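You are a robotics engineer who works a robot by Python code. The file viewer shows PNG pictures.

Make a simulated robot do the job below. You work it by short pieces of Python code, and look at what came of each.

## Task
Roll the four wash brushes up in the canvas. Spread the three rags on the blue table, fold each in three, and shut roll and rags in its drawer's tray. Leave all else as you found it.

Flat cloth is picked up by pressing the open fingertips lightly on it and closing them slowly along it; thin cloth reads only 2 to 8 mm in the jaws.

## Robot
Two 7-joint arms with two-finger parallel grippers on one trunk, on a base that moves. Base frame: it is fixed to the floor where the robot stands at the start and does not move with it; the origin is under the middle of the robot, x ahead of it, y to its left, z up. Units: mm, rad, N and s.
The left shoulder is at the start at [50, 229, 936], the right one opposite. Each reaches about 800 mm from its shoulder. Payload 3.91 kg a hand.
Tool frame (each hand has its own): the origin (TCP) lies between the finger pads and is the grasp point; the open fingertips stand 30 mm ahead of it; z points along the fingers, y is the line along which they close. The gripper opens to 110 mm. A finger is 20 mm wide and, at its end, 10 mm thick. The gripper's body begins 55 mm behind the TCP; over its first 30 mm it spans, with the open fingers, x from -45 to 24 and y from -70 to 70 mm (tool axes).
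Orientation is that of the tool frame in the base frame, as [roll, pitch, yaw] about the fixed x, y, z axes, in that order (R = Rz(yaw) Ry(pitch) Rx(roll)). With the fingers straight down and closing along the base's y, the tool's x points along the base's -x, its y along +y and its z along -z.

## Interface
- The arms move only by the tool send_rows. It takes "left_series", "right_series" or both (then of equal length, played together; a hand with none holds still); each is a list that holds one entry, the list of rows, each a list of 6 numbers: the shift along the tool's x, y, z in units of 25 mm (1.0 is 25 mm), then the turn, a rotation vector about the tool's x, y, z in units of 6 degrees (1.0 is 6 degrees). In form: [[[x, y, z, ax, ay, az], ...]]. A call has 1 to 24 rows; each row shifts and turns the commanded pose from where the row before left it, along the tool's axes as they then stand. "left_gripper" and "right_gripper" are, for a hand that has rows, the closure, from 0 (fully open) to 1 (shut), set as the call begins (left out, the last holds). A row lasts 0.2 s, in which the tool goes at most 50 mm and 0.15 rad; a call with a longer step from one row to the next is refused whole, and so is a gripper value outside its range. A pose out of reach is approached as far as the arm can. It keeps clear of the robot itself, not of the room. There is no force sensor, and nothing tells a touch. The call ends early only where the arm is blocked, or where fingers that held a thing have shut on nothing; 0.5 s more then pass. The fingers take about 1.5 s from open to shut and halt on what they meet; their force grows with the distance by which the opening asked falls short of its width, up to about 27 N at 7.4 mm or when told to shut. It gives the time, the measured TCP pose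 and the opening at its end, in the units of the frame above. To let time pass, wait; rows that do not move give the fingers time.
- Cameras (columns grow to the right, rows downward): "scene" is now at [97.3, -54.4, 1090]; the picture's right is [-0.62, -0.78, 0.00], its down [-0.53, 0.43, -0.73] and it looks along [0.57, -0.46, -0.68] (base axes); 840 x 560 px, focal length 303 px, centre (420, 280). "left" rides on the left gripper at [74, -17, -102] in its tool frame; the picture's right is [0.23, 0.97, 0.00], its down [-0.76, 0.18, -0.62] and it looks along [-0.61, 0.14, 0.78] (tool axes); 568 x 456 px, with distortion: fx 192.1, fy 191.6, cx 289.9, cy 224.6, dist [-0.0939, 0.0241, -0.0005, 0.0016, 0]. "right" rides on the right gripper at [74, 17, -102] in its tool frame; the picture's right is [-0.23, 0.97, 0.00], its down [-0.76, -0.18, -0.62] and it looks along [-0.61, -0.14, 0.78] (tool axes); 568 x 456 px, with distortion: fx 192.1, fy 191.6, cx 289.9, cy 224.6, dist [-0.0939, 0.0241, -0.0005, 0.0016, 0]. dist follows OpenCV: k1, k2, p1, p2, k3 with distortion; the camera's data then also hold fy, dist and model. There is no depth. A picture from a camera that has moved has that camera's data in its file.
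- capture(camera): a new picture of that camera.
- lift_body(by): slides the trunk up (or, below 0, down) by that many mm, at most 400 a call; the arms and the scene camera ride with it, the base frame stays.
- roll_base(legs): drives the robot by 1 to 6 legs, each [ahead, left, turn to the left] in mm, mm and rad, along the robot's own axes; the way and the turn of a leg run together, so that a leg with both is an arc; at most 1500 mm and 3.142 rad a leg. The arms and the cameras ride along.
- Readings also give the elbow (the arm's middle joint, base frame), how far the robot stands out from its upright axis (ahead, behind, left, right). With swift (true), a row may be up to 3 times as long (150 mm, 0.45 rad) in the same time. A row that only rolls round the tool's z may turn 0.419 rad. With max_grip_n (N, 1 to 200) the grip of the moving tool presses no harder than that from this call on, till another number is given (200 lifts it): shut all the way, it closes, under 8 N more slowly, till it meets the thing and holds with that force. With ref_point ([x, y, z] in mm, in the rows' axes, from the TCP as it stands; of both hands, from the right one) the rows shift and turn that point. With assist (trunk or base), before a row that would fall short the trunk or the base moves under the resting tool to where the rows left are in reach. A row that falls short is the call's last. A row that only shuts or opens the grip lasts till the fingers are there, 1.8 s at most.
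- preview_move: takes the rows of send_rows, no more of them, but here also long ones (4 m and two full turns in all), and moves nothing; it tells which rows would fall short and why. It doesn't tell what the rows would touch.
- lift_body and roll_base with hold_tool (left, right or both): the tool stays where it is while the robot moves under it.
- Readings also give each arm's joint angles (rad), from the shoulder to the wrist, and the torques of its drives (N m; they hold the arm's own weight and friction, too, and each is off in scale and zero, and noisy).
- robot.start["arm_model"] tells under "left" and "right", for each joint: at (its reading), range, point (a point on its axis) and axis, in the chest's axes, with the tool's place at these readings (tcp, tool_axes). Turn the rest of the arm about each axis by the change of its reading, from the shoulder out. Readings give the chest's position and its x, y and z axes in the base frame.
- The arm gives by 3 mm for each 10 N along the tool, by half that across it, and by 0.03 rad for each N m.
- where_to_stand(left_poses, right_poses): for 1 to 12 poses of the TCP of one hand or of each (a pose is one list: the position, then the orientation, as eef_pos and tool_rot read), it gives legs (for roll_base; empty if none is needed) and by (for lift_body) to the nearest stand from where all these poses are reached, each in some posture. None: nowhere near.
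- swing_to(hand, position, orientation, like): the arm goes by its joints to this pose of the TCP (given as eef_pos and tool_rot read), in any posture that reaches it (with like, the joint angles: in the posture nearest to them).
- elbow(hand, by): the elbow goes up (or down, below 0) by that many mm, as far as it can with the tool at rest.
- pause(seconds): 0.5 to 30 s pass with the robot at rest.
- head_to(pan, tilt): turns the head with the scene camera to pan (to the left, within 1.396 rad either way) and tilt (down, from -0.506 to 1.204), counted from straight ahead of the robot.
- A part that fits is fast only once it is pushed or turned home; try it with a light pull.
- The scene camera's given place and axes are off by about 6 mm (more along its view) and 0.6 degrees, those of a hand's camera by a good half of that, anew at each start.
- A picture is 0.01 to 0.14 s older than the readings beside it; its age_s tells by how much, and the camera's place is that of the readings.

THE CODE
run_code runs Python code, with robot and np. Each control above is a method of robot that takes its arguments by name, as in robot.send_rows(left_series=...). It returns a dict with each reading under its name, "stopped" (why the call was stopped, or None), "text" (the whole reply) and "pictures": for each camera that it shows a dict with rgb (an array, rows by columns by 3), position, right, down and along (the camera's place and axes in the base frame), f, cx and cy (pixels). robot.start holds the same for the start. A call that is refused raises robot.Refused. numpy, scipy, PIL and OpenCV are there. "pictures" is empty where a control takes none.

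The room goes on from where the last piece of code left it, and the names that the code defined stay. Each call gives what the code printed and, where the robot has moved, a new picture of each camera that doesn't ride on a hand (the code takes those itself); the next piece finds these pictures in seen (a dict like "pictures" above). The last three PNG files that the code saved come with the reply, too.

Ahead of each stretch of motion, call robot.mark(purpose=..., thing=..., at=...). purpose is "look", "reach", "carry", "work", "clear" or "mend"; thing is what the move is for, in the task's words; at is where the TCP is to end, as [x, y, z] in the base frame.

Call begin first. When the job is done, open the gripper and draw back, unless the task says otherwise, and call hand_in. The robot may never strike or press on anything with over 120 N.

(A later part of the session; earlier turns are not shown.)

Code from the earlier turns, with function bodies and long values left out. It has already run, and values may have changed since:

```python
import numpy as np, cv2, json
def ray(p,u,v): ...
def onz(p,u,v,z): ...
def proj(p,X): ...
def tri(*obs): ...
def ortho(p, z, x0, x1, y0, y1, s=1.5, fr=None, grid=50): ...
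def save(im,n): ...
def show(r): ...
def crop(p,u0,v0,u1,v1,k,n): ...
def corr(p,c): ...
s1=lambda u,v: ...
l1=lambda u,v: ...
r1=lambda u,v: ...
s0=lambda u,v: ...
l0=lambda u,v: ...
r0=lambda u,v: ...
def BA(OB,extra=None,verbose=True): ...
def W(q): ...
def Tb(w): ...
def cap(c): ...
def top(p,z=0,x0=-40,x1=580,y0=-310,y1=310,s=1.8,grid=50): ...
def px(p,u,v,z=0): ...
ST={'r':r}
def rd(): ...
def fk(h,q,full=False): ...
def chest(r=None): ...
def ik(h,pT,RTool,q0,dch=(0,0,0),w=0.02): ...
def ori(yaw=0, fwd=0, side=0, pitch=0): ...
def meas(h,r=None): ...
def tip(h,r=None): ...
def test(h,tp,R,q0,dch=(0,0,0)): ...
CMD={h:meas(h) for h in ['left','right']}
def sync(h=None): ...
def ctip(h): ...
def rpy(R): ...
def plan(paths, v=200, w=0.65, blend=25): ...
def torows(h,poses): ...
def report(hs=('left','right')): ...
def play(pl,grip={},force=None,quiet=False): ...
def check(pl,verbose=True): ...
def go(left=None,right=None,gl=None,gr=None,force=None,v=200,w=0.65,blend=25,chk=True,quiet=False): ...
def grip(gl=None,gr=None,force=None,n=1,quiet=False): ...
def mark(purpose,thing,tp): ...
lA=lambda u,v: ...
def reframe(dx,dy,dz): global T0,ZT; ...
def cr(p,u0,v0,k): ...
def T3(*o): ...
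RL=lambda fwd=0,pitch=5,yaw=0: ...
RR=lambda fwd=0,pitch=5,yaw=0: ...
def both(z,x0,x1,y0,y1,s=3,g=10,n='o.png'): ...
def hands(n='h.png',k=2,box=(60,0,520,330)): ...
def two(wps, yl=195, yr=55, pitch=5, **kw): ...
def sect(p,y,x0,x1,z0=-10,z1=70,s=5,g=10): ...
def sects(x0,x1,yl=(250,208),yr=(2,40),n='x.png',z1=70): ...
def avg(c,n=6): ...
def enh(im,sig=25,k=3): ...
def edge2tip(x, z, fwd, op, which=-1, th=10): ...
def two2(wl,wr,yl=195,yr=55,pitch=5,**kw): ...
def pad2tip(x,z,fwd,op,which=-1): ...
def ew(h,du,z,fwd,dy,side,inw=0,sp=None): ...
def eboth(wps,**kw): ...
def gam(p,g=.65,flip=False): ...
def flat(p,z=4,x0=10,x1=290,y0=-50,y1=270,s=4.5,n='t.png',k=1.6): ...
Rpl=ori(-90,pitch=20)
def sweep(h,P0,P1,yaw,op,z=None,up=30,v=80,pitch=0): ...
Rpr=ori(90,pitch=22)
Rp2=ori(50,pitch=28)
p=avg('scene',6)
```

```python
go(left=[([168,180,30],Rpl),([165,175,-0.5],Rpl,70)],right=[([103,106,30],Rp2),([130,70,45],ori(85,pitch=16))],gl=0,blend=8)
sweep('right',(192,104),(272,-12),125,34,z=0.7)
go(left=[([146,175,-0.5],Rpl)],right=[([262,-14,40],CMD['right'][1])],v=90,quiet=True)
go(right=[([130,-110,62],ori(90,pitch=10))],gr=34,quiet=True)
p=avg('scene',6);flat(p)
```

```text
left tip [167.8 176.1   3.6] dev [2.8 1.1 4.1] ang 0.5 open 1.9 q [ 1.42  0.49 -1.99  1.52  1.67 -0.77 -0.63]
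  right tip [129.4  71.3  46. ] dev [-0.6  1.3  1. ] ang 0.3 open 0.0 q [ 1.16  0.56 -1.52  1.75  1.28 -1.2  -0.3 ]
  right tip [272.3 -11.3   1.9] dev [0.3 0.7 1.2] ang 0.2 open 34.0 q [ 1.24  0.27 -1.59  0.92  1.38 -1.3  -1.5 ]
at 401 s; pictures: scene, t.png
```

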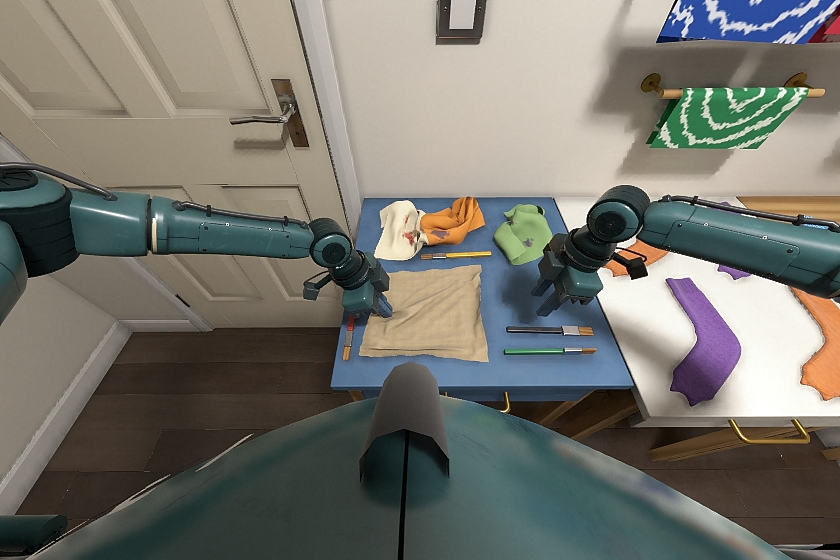

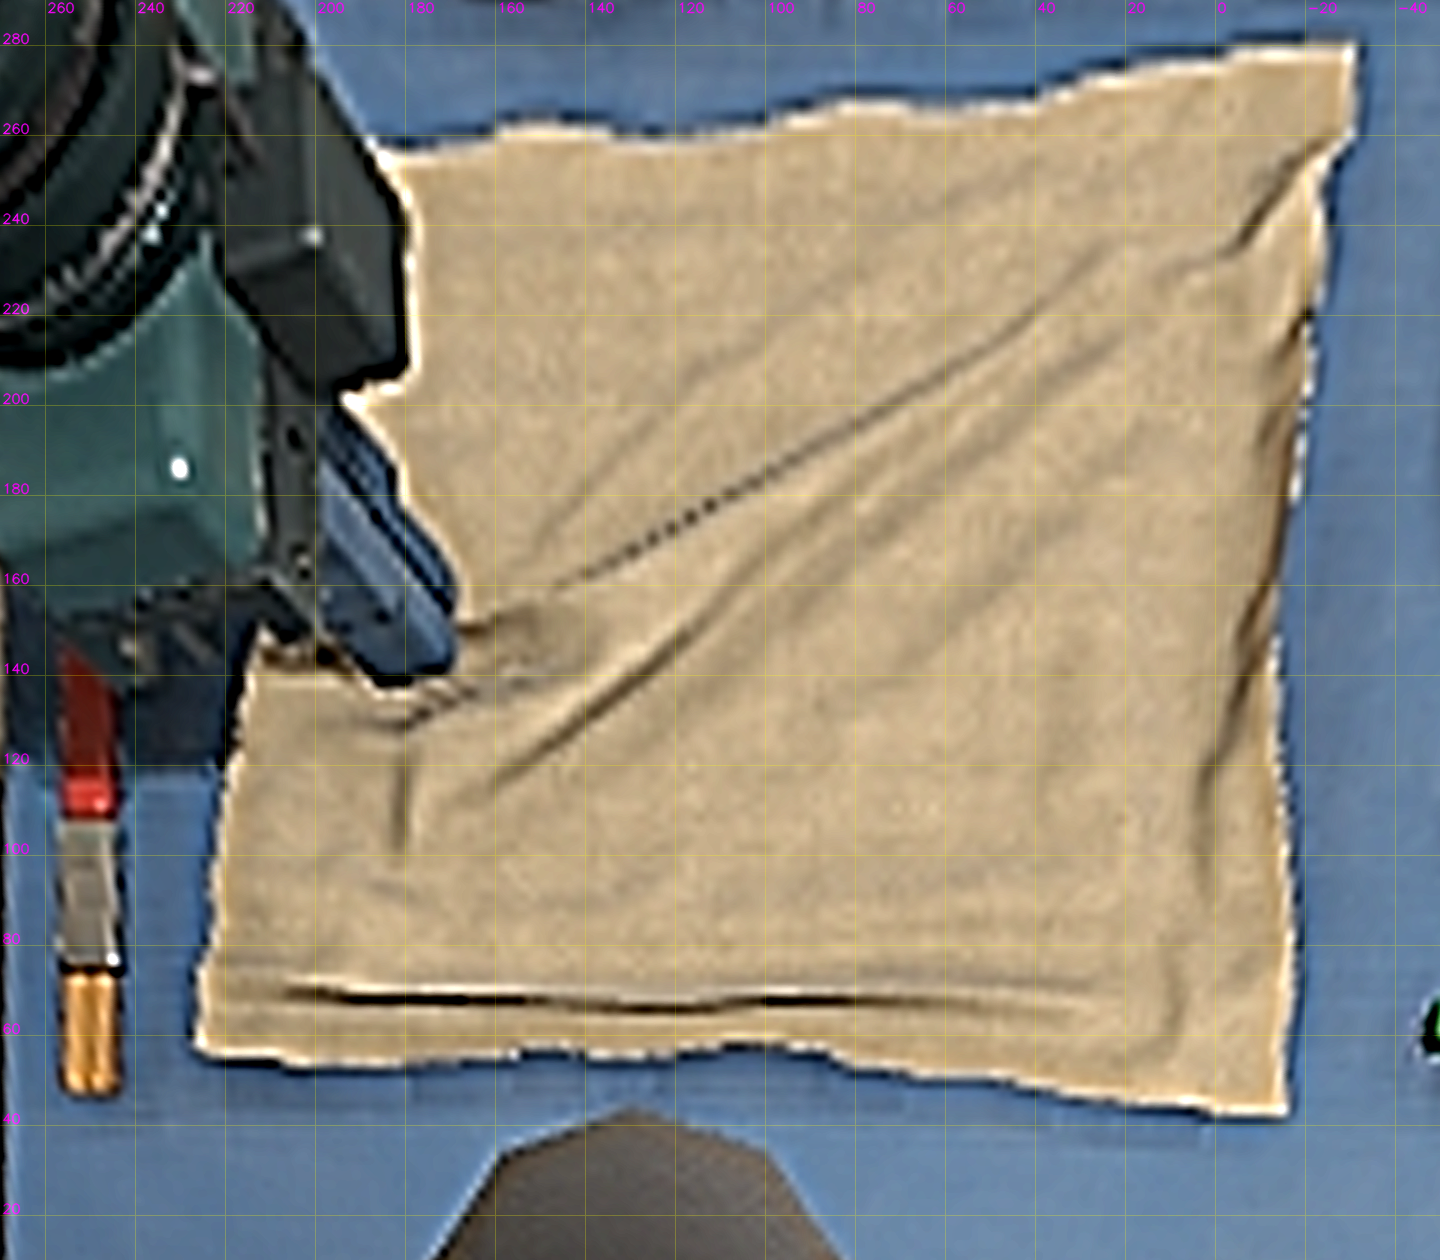

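```python
Rp3=ori(-125,pitch=26)
go(left=[([147,177,22],Rpl),([165,135,22],Rp3),([165,133,0.5],Rp3,70)],right=[([110,-60,55],ori(60,pitch=6)),([70,60,45],ori(15)),([60,115,35],ori(0))],gr=72,blend=10)
go(right=[([58,128,22],ori(0)),([58,128,0.5],ori(0),70)],blend=6)
go(right=[([12,128,0.5],ori(0))],v=60)
go(left=[([166,136,35],Rp3),([150,225,62],ori(-40,pitch=6))],right=[([14,126,35],ori(0)),([100,-110,55],ori(90,pitch=6))],gr=34,gl=30,quiet=True)
p=avg('scene',6);flat(p,x0=0,x1=320,y0=-250,y1=270,s=3.2)
```

```text
left tip [166.4 135.    4.5] dev [1.4 2.  4. ] ang 0.2 open 1.9 q [ 1.31  0.3  -1.83  1.17  1.96 -1.08 -1.48]
  right tip [ 61.2 115.9  35.6] dev [1.2 0.9 0.6] ang 0.5 open 72.2 q [ 1.08  0.28 -1.53  1.77  1.09 -1.58  1.49]
  right tip [ 58.9 129.5   2.5] dev [0.9 1.5 2. ] ang 0.3 open 72.2 q [ 1.03  0.23 -1.56  1.69  1.03 -1.52  1.47]
  right tip [ 14.4 129.3   2.5] dev [2.4 1.3 2. ] ang 0.5 open 71.8 q [ 0.98  0.25 -1.6   1.83  0.98 -1.57  1.6 ]
at 410 s; pictures: scene, t.png
```

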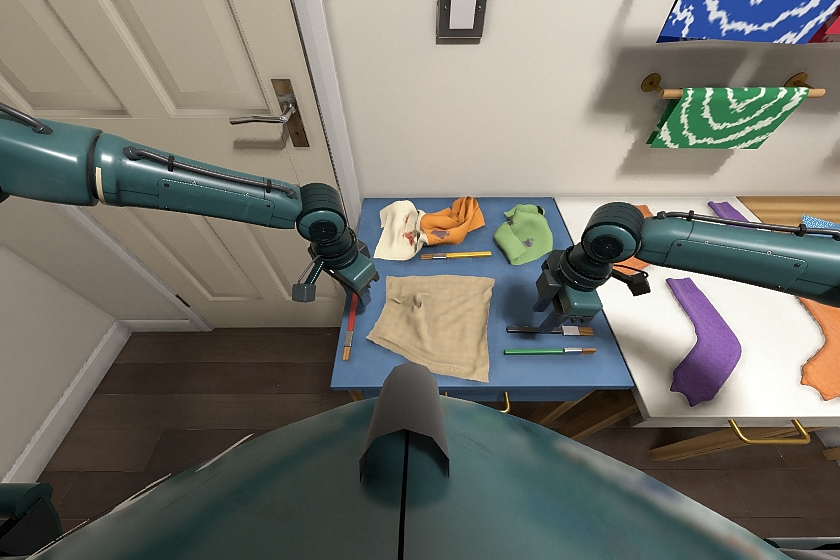

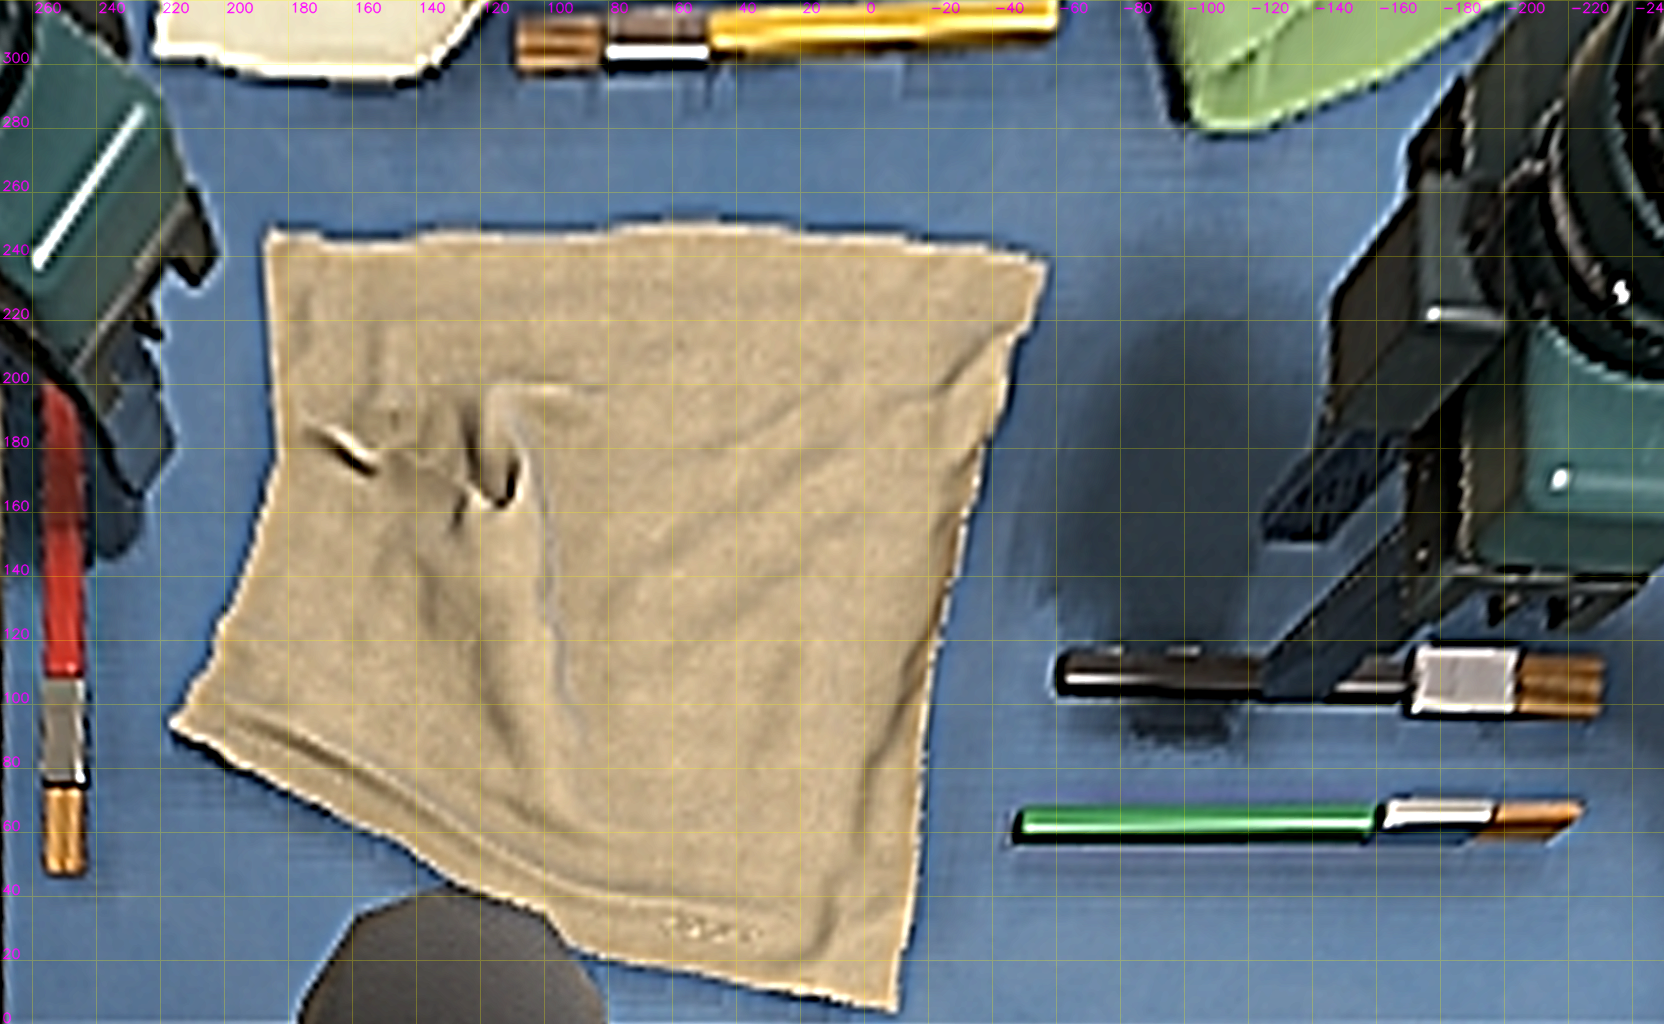

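```python
a=avg('left',5);crop(gam(a,.85,True),130,190,520,420,4,'a.png')
flat(a,z=3,x0=30,x1=200,y0=60,y1=260,s=7,n='t.png',k=1.0)
```

```text
at 410 s; pictures: a.png, t.png
```

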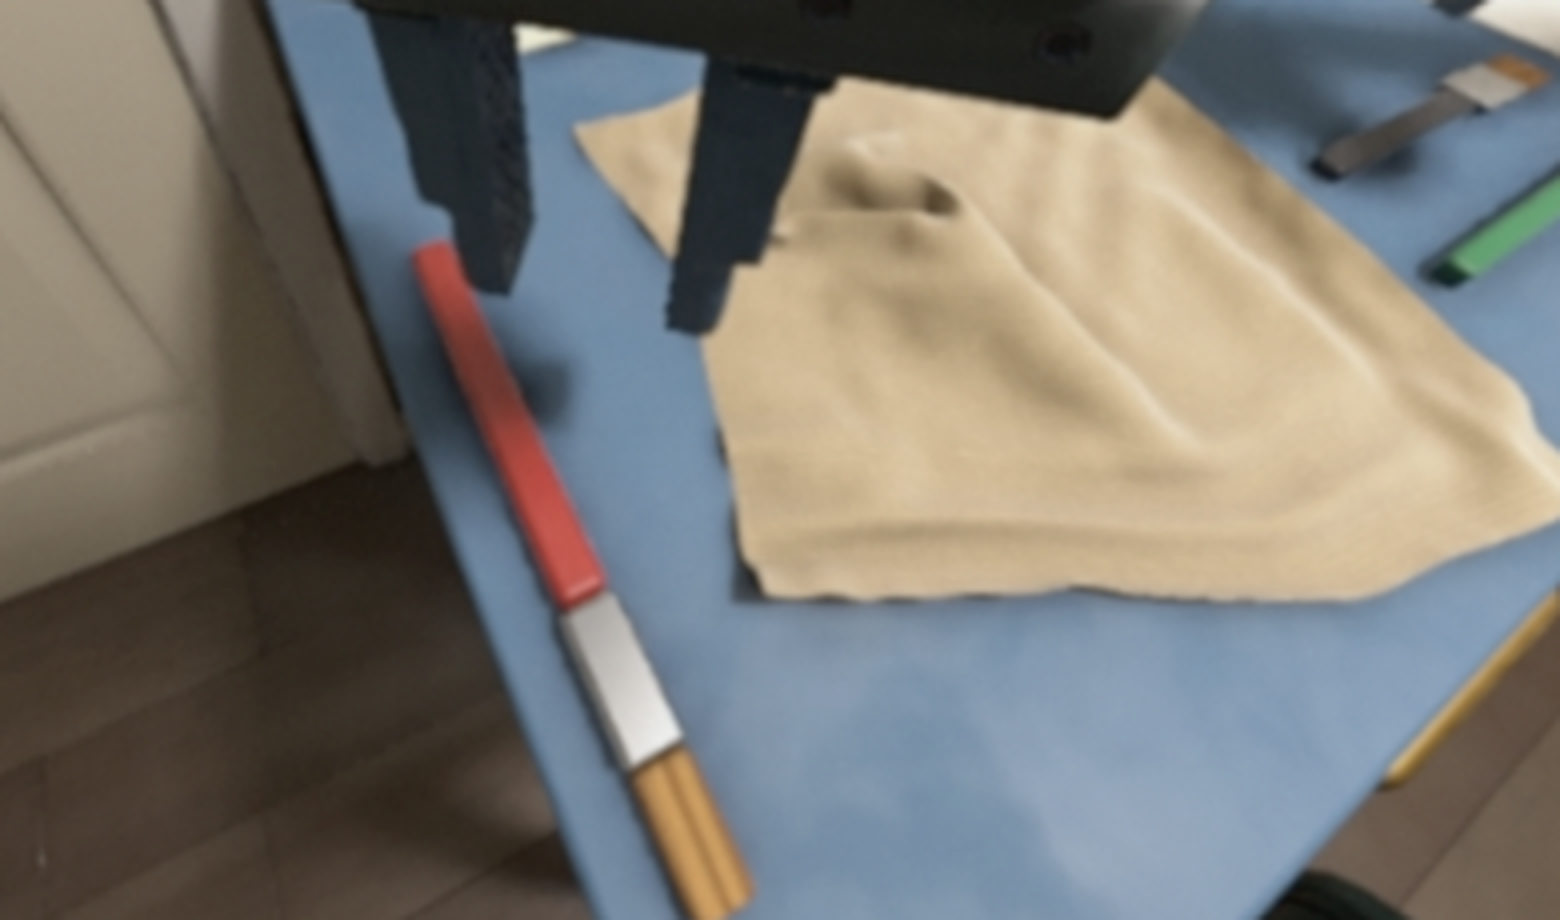

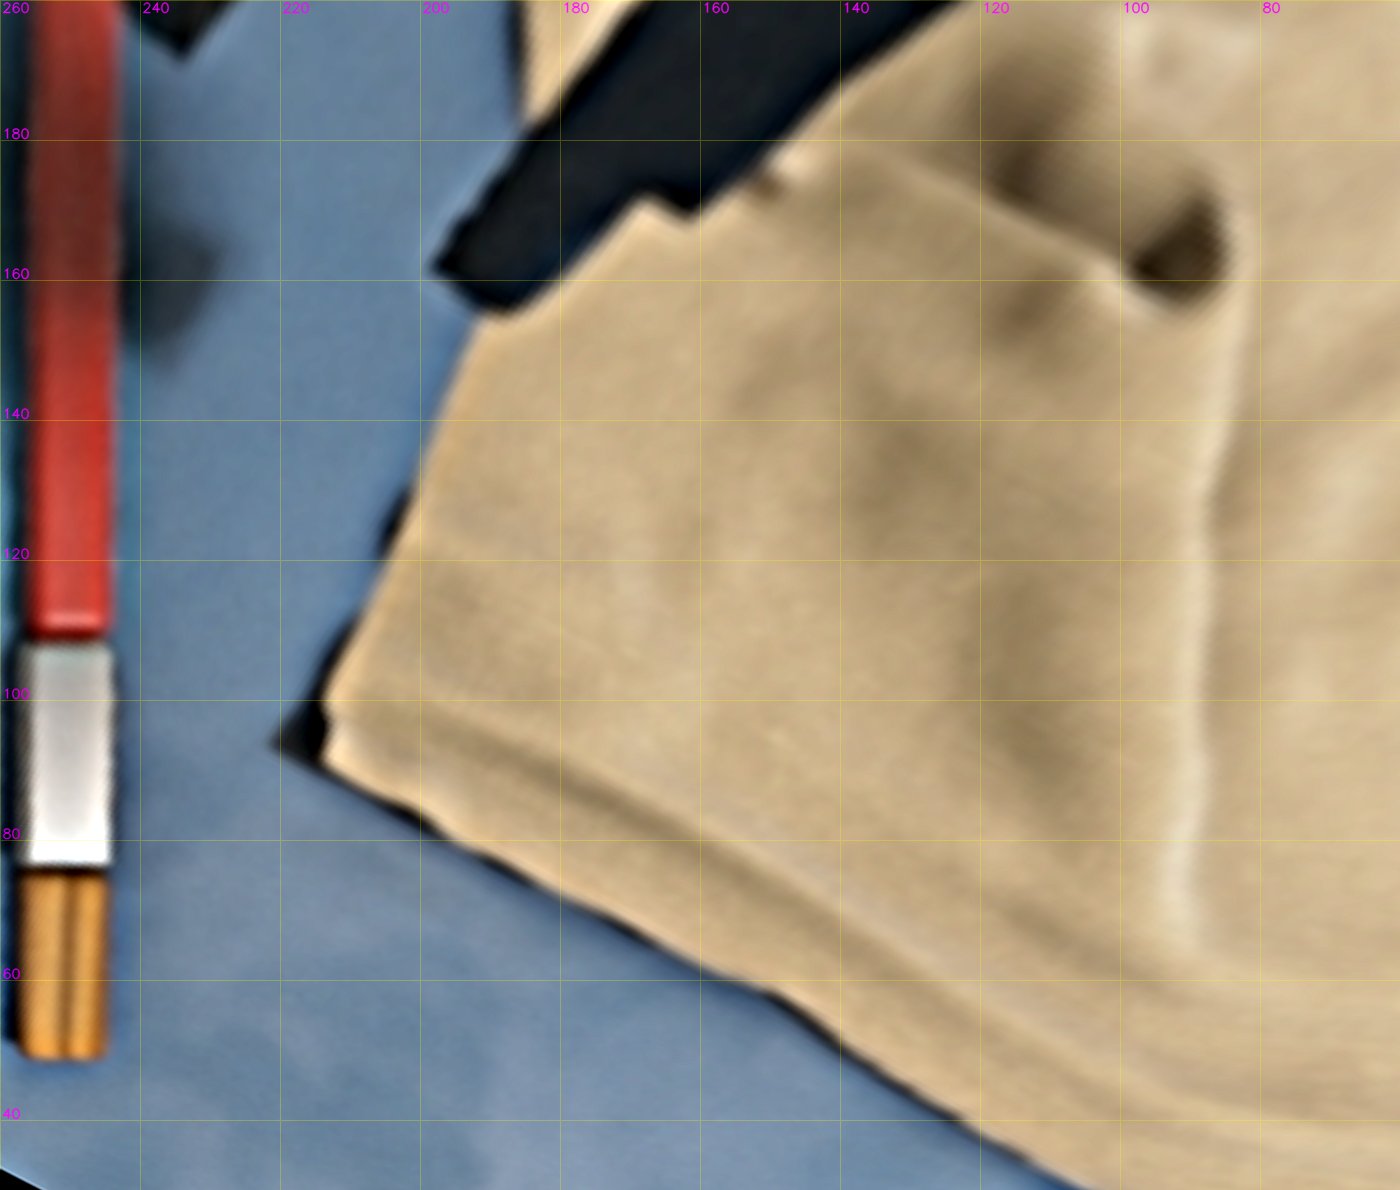

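```python
Ra=ori(-20,pitch=8);Rb=ori(100,pitch=18,fwd=8)
go(left=[([104,186,30],Ra),([102,184,-1],Ra,70)],right=[([226,158,45],Rb),([227,160,1],Rb,70)],gl=0,gr=0,blend=12)
go(left=[([56,192,-1],ori(-4,pitch=8))],right=[([256,182,1],Rb)],v=60)
go(left=[([56,194,30],ori(-4,pitch=8)),([110,246,55],ori(0,pitch=5))],right=[([254,178,35],Rb),([110,-110,55],ori(90,pitch=6))],gl=30,gr=34,quiet=True)
p=avg('scene',6);flat(p,x0=0,x1=320,y0=-250,y1=270,s=3.2)
```

```text
left tip [103.6 185.2   2.1] dev [1.6 1.2 3.1] ang 0.3 open 0.0 q [ 1.58  0.35 -2.22  1.83  1.22 -0.91  1.28]
  right tip [227.2 162.1   5.4] dev [0.2 2.1 4.4] ang 0.3 open 0.0 q [ 1.18  0.15 -1.58  1.1   1.36 -1.04 -0.81]
  left tip [ 58.4 191.9   2.2] dev [ 2.4 -0.1  3.2] ang 0.6 open 0.0 q [ 1.53  0.39 -2.19  1.99  1.07 -1.03  1.72]
  right tip [255.2 184.    5.5] dev [-0.8  2.   4.5] ang 0.1 open 0.0 q [ 1.18 -0.   -1.54  0.83  1.41 -1.06 -0.96]
at 416 s; pictures: scene, t.png
```

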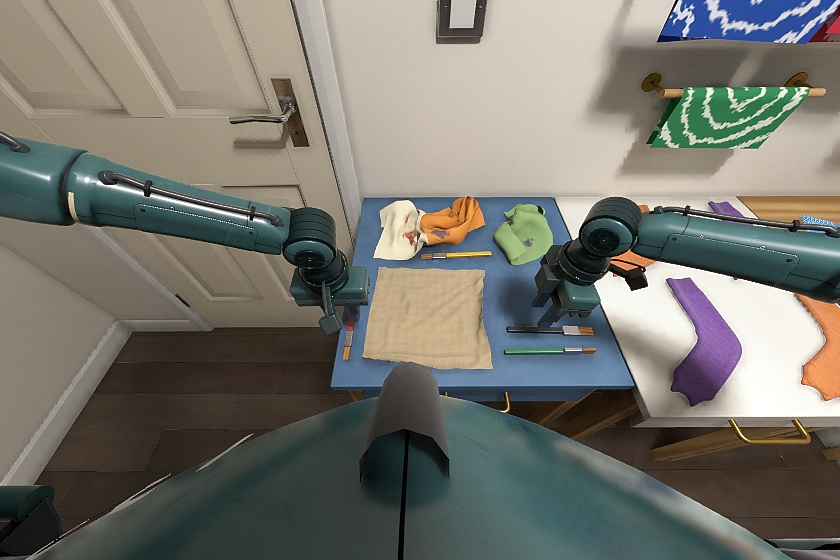

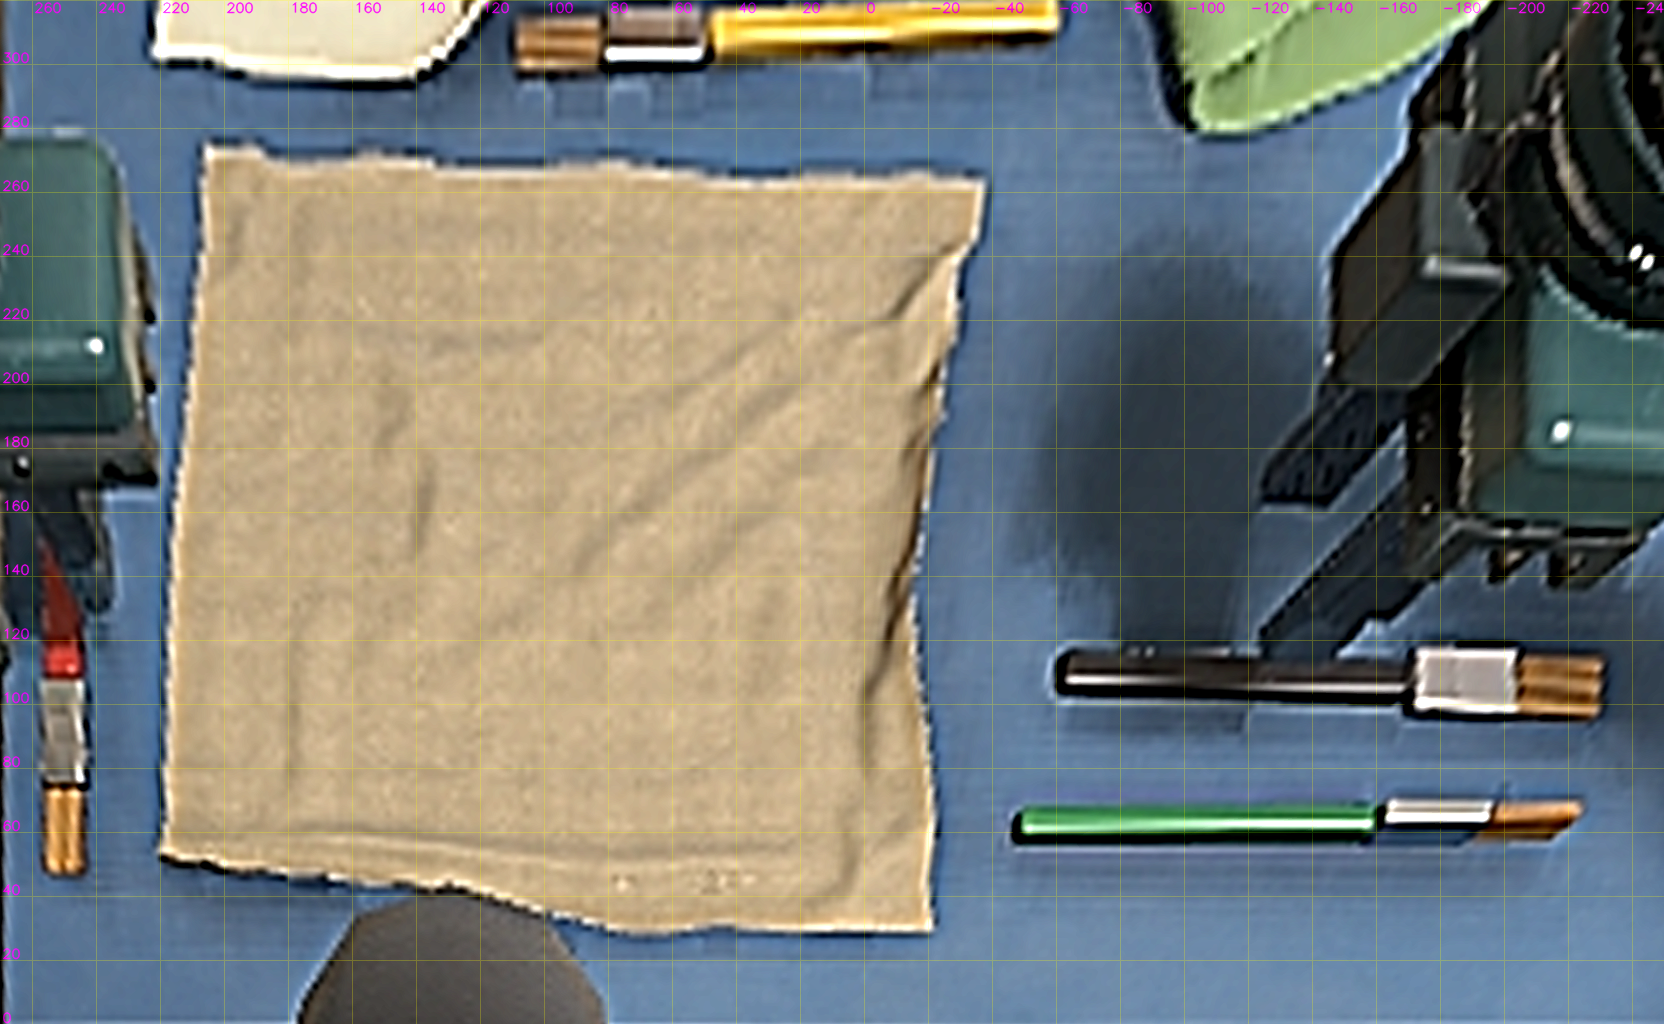

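```python
b=avg('right',4);a=avg('left',4)
save(top(b,6,40,140,-245,-30,7,10),'b.png');save(top(a,5,30,230,215,275,5,10),'a.png')
save(top(p,5,280,340,-80,130,7,10),'t.png')
```

```text
at 416 s; pictures: b.png, a.png, t.png
```

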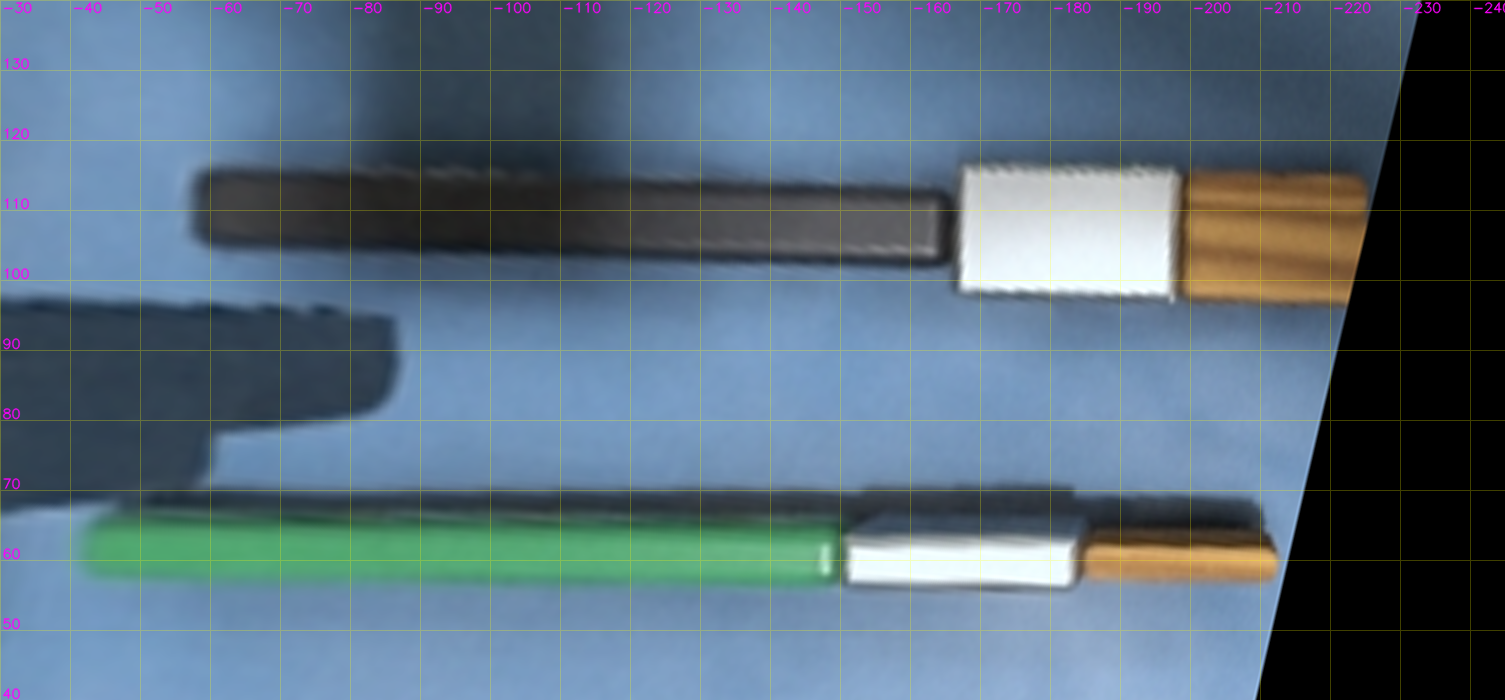

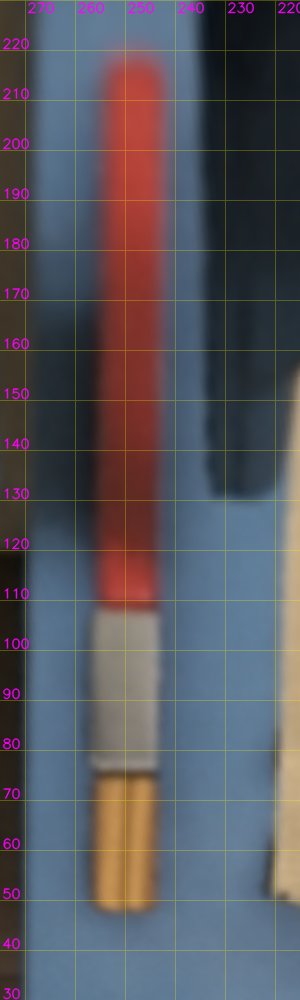

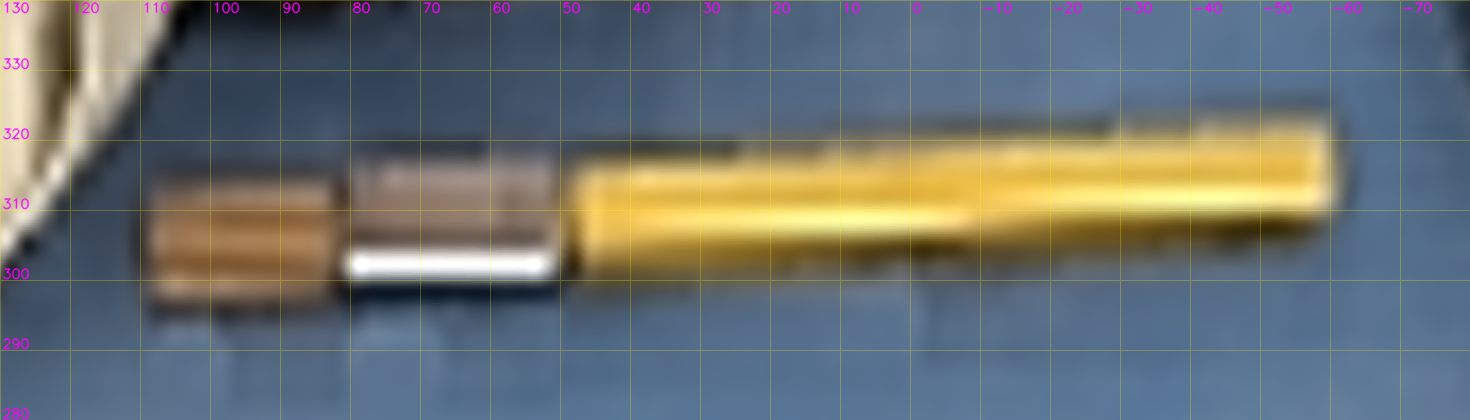

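```python
def pickplace(h,P,yaw0,zp,Q,yaw1,zq,name,op=28,rel=17,up=42,fwd=0,pitch=0,look=False):
    R0=ori(yaw0,fwd=fwd,pitch=pitch);R1=ori(yaw1,fwd=fwd,pitch=pitch);g='g'+h[0]
    mark('reach',name,[P[0],P[1],zp])
    c=ctip(h);w=[([c[0],c[1],up],CMD[h][1])] if c[2]<up-8 else []
    go(**{h:w+[([P[0],P[1],up-8],R0),([P[0],P[1],zp],R0,80)],g:op},blend=12,quiet=True)
    grip(**{g:0},force=20)
    mark('carry',name,[Q[0],Q[1],zq])
    go(**{h:[([P[0],P[1],up],R0),([Q[0],Q[1],up],R1),([Q[0],Q[1],zq],R1,60)]},blend=14)
    grip(**{g:rel},quiet=True)
pickplace('right',(108.8,-144),88.7,2.5,(119.5,99),86.5,4.3,'black wash brush')
pickplace('right',(62,-135),89.6,7,(104.5,100),86.5,10.3,'green wash brush',rel=14)
q=test('right',[314,-15,4],ori(93.2,fwd=8),np.array(ST['r']['right_joint angles']))
mark('reach','yellow wash brush',[314,-15,4])
go(right=[([105,100,45],ori(86.5)),([305,-22,50],ori(93.2,fwd=8))],gr=28)
b=avg('right',4);save(top(b,5,280,345,-90,120,7,10),'b.png')
p=avg('scene',6);flat(p,x0=20,x1=200,y0=-40,y1=240,s=5,k=.5)
```

```text
right tip [ 109.3 -141.9    3. ] dev [0.5 2.1 0.5] ang 0.3 open 11.1 q [ 1.21  0.96 -1.71  1.83  1.24 -1.22 -0.6 ]
  right tip [119.5 100.4   4.6] dev [0.  1.4 0.3] ang 0.3 open 11.1 q [ 1.2   0.28 -1.68  1.55  1.21 -1.36 -0.18]
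  right tip [  62.1 -133.2    8.3] dev [0.1 1.8 1.3] ang 0.1 open 8.1 q [ 1.19  1.03 -1.74  2.02  1.16 -1.22 -0.49]
  right tip [104.5 102.4  11.3] dev [0.  2.4 1. ] ang 0.5 open 8.1 q [ 1.21  0.29 -1.68  1.62  1.21 -1.38 -0.13]
right [314, -15, 4] q [ 1.25  0.25 -1.59  0.85  1.31 -1.18 -0.96] err 0.0 0.0 elbow [  40. -169.  308.]
  right tip [305.8 -20.   50.8] dev [0.8 2.  0.8] ang 0.3 open 28.1 q [ 1.31  0.34 -1.57  1.03  1.31 -1.27 -0.9 ]
at 430 s; pictures: scene, b.png, t.png
```

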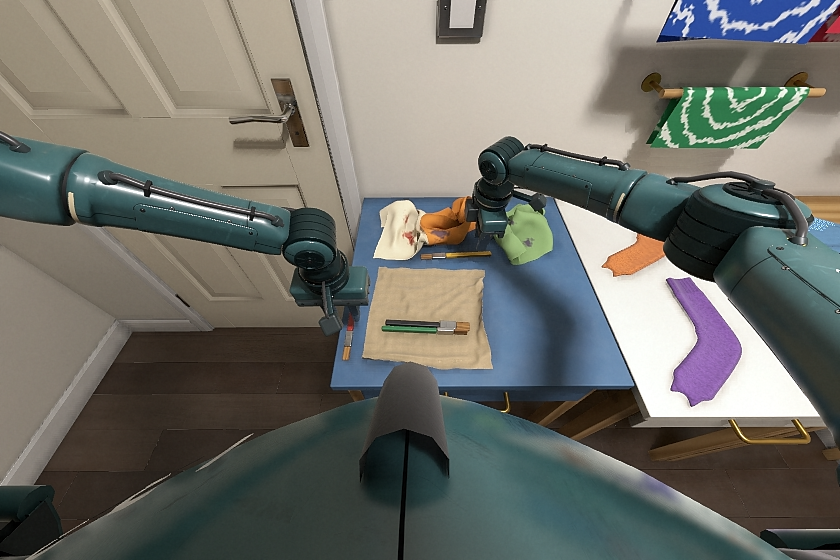

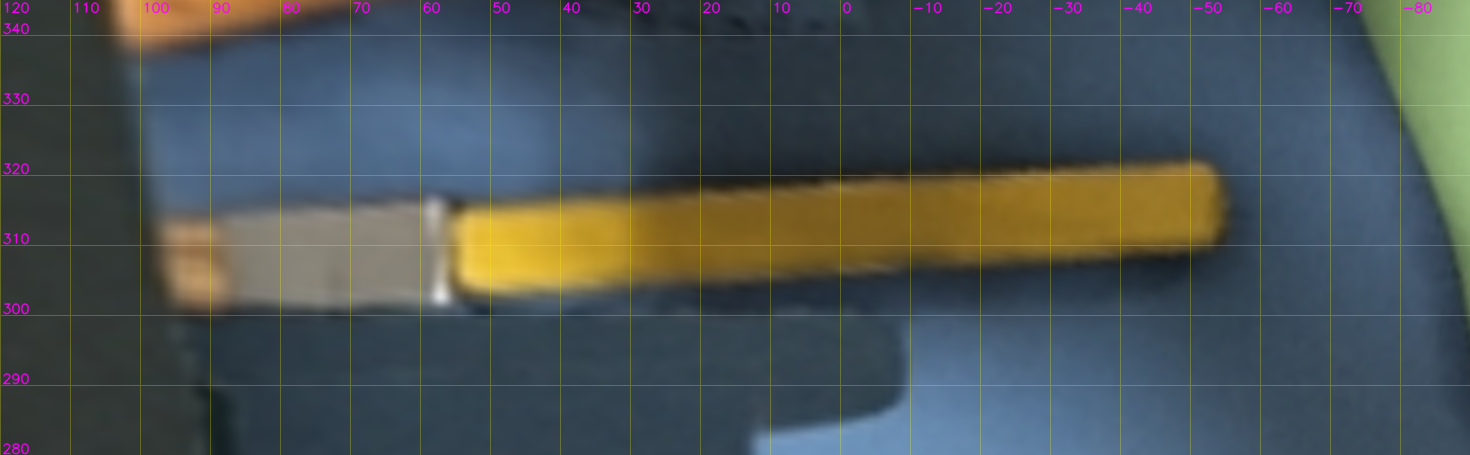

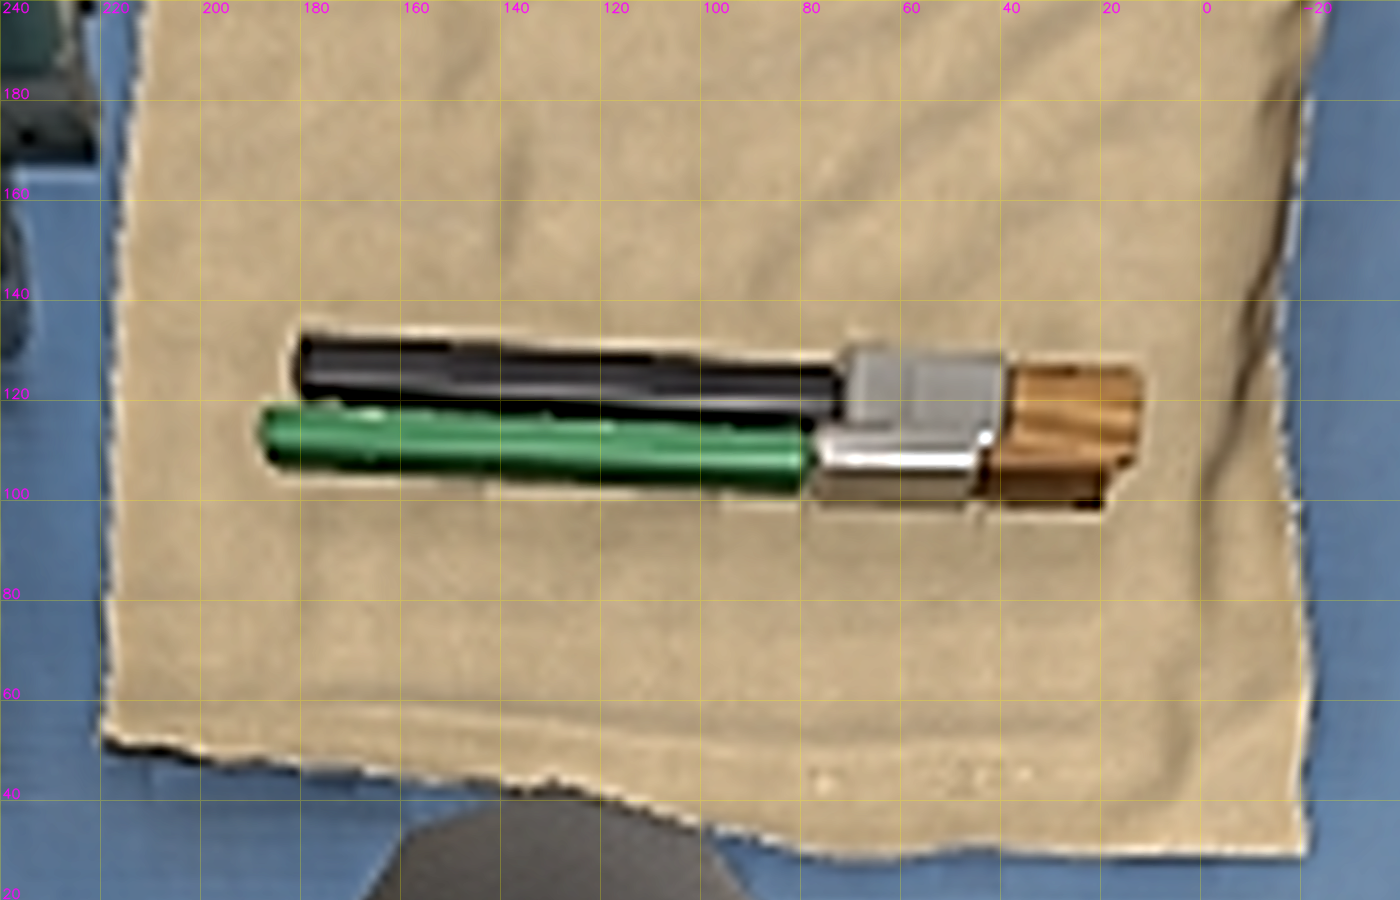

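```python
R0=ori(93.4,fwd=4);R1=ori(86.5,fwd=4);L0=ori(-0.5);L1=ori(-93.5)
go(left=[([133,248,30],L0),([133,248,3],L0,80)],right=[([311.5,14,32],R0),([311.5,14,3.2],R0,80)],gl=24,gr=26,blend=12,quiet=True)
grip(gl=0,gr=0,force=20)
mark('carry','yellow wash brush',[120,85,16])
go(right=[([311,14,42],R0),([120,85,44],R1),([120,85,15.5],R1,50)],blend=14)
grip(gr=16,quiet=True)
mark('carry','red wash brush',[106,100,20])
go(left=[([133,248,30],L0),([120,215,50],ori(-45)),([106,125,50],L1)],right=[([120,85,50],R1),([85,20,55],ori(50)),([45,-2,50],ori(0))],blend=14)
p=avg('scene',4);flat(p,z=10,x0=20,x1=200,y0=-40,y1=240,s=5,k=.5);hands('h0.png')
```

```text
left tip [133.8 250.3   2.7] dev [ 0.8  2.3 -0.3] ang 0.4 open 11.1 q [ 1.56  0.49 -2.16  1.69  1.47 -0.98  1.23]
  right tip [311.8  15.4   3.9] dev [0.3 1.4 0.7] ang 0.2 open 11.1 q [ 1.24  0.11 -1.55  0.66  1.34 -1.25 -1.03]
  right tip [120.5  86.9  20.1] dev [0.5 1.9 4.6] ang 0.5 open 11.1 q [ 1.22  0.34 -1.68  1.66  1.15 -1.38 -0.12]
  left tip [106.8 126.7  49.6] dev [ 0.8  1.7 -0.4] ang 0.3 open 11.1 q [ 1.61  0.2  -2.06  1.66  1.56 -1.09 -0.18]
  right tip [45.1 -0.1 50.7] dev [0.1 1.9 0.7] ang 0.2 open 16.3 q [ 1.09  0.68 -1.51  2.08  1.12 -1.53  1.4 ]
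at 438 s; pictures: scene, t.png, h0.png
```

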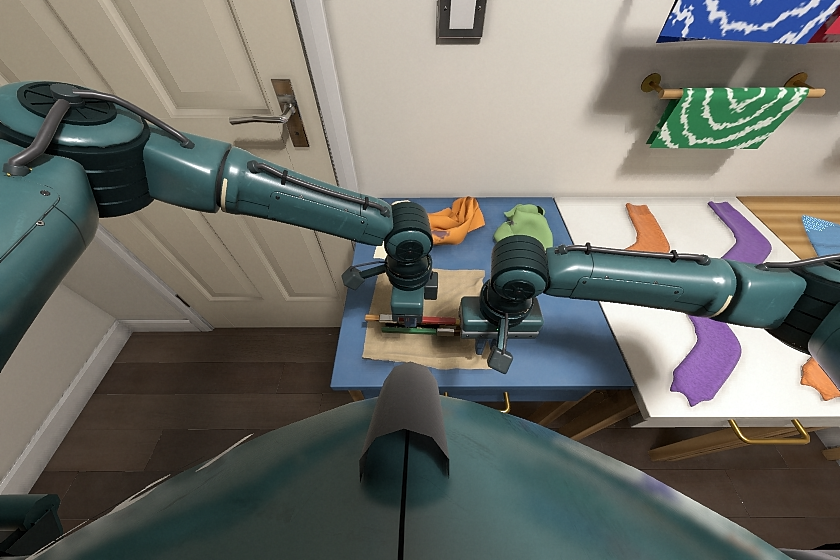

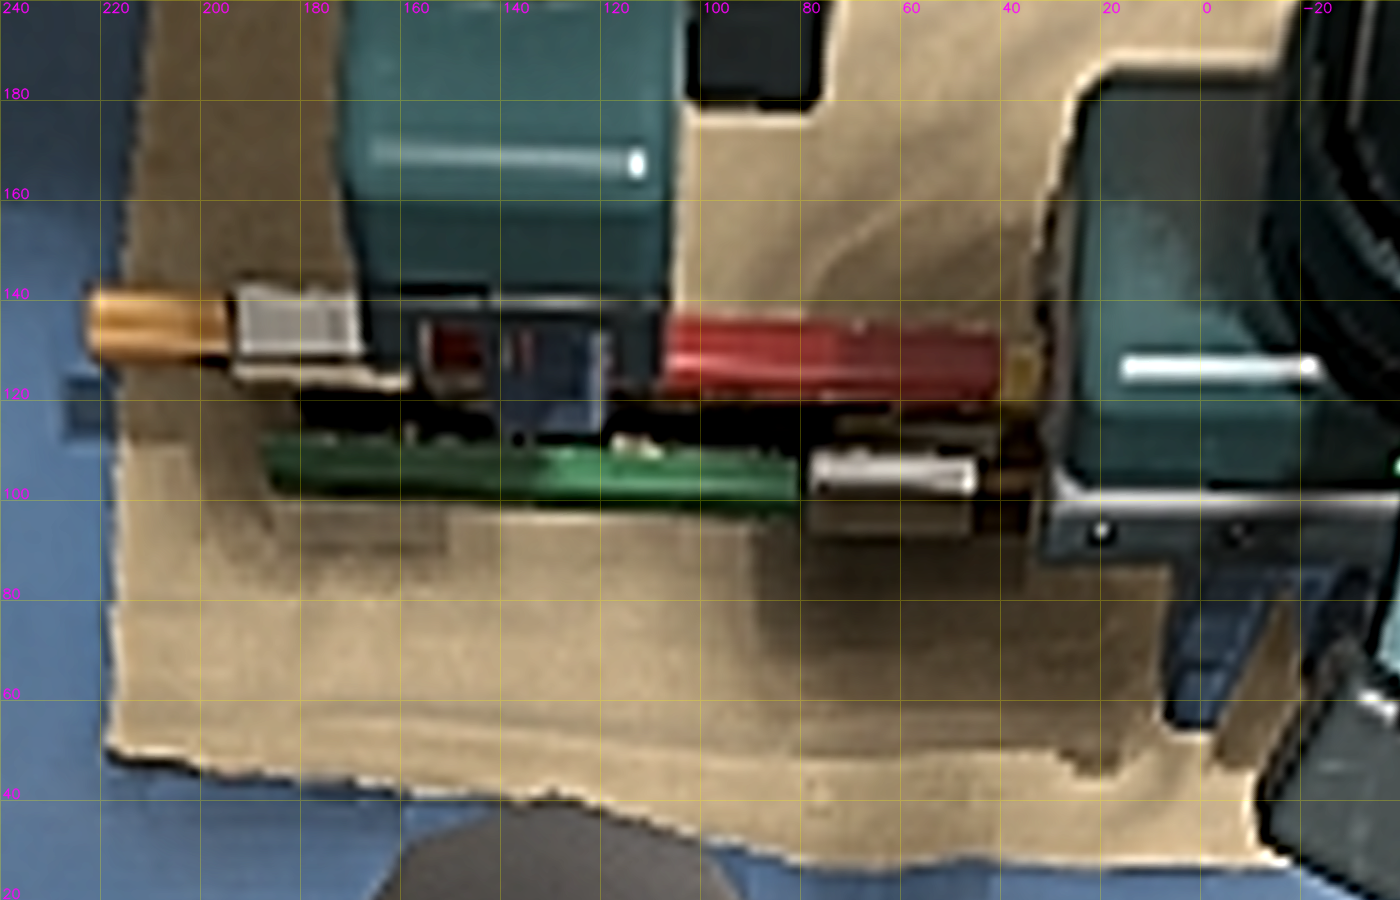

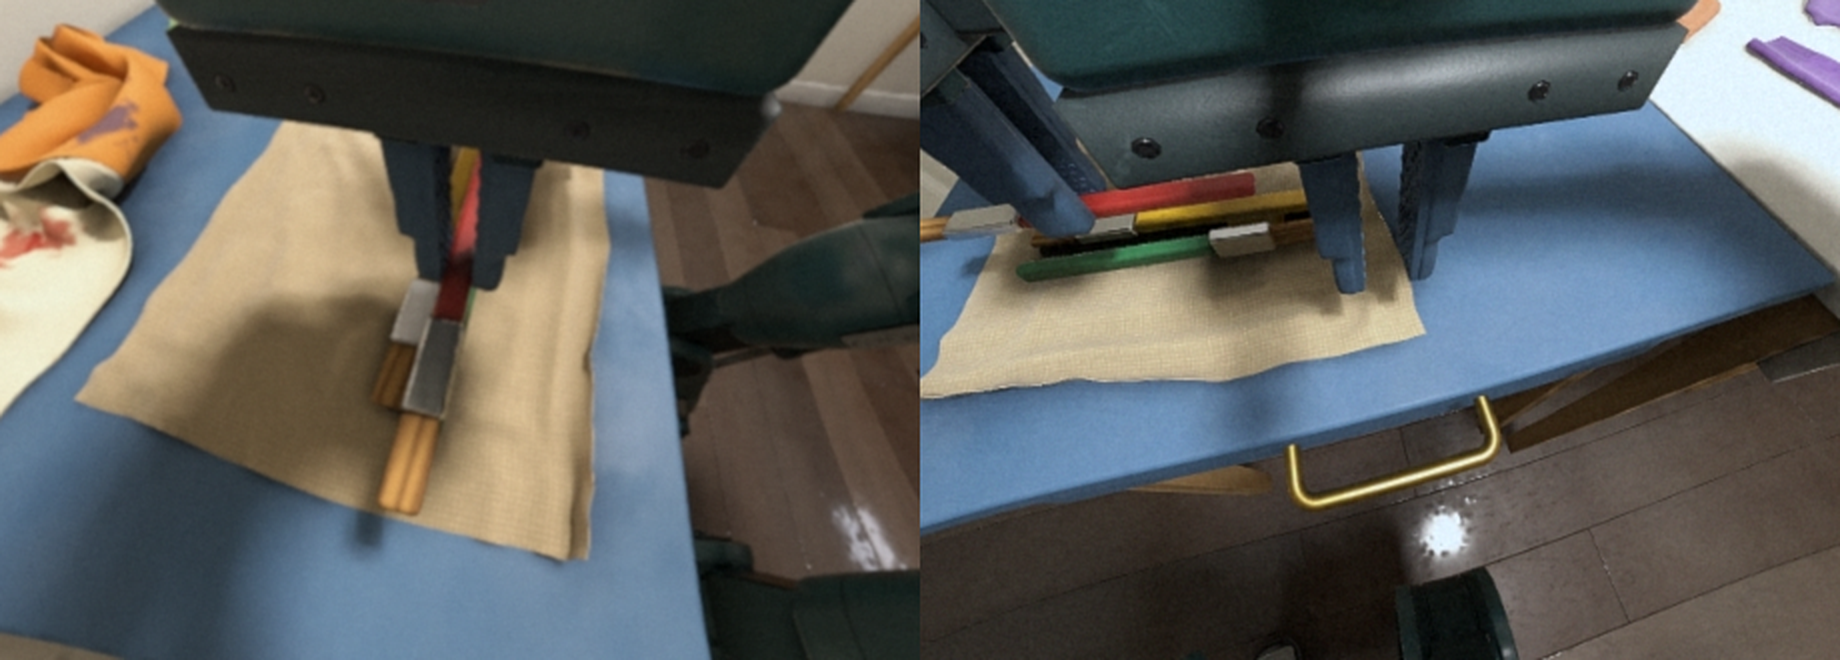

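```python
go(left=[([106.5,101,46],L1),([106.5,99,22.3],L1,50)],right=[([45,-8,50],ori(0)),([45,-8,50],ori(0))],blend=8)
grip(gl=16,quiet=True)
mark('reach','canvas',[62,197,2])
go(left=[([106,100,52],L1),([62,196,50],ori(-5))],gl=24)
p=avg('scene',4);flat(p,z=10,x0=20,x1=200,y0=-40,y1=240,s=5,k=.5)
a=avg('left',4);b=avg('right',4)
save(np.hstack([top(a,2,15,125,130,240,8,10),top(b,2,15,125,-40,70,8,10)]),'o.png');hands('h0.png')
```

```text
left tip [107.  100.5  21.3] dev [ 0.5  1.5 -1. ] ang 0.2 open 11.1 q [ 1.55  0.1  -2.08  1.56  1.55 -1.06 -0.17]
  right tip [45.4 -5.6 51. ] dev [0.4 2.4 1. ] ang 0.2 open 16.3 q [ 1.08  0.7  -1.5   2.09  1.12 -1.54  1.39]
  left tip [ 62.2 197.9  49.4] dev [ 0.2  1.9 -0.6] ang 0.1 open 24.1 q [ 1.65  0.42 -2.13  1.97  1.42 -1.05  1.47]
at 443 s; pictures: scene, t.png, o.png, h0.png
```

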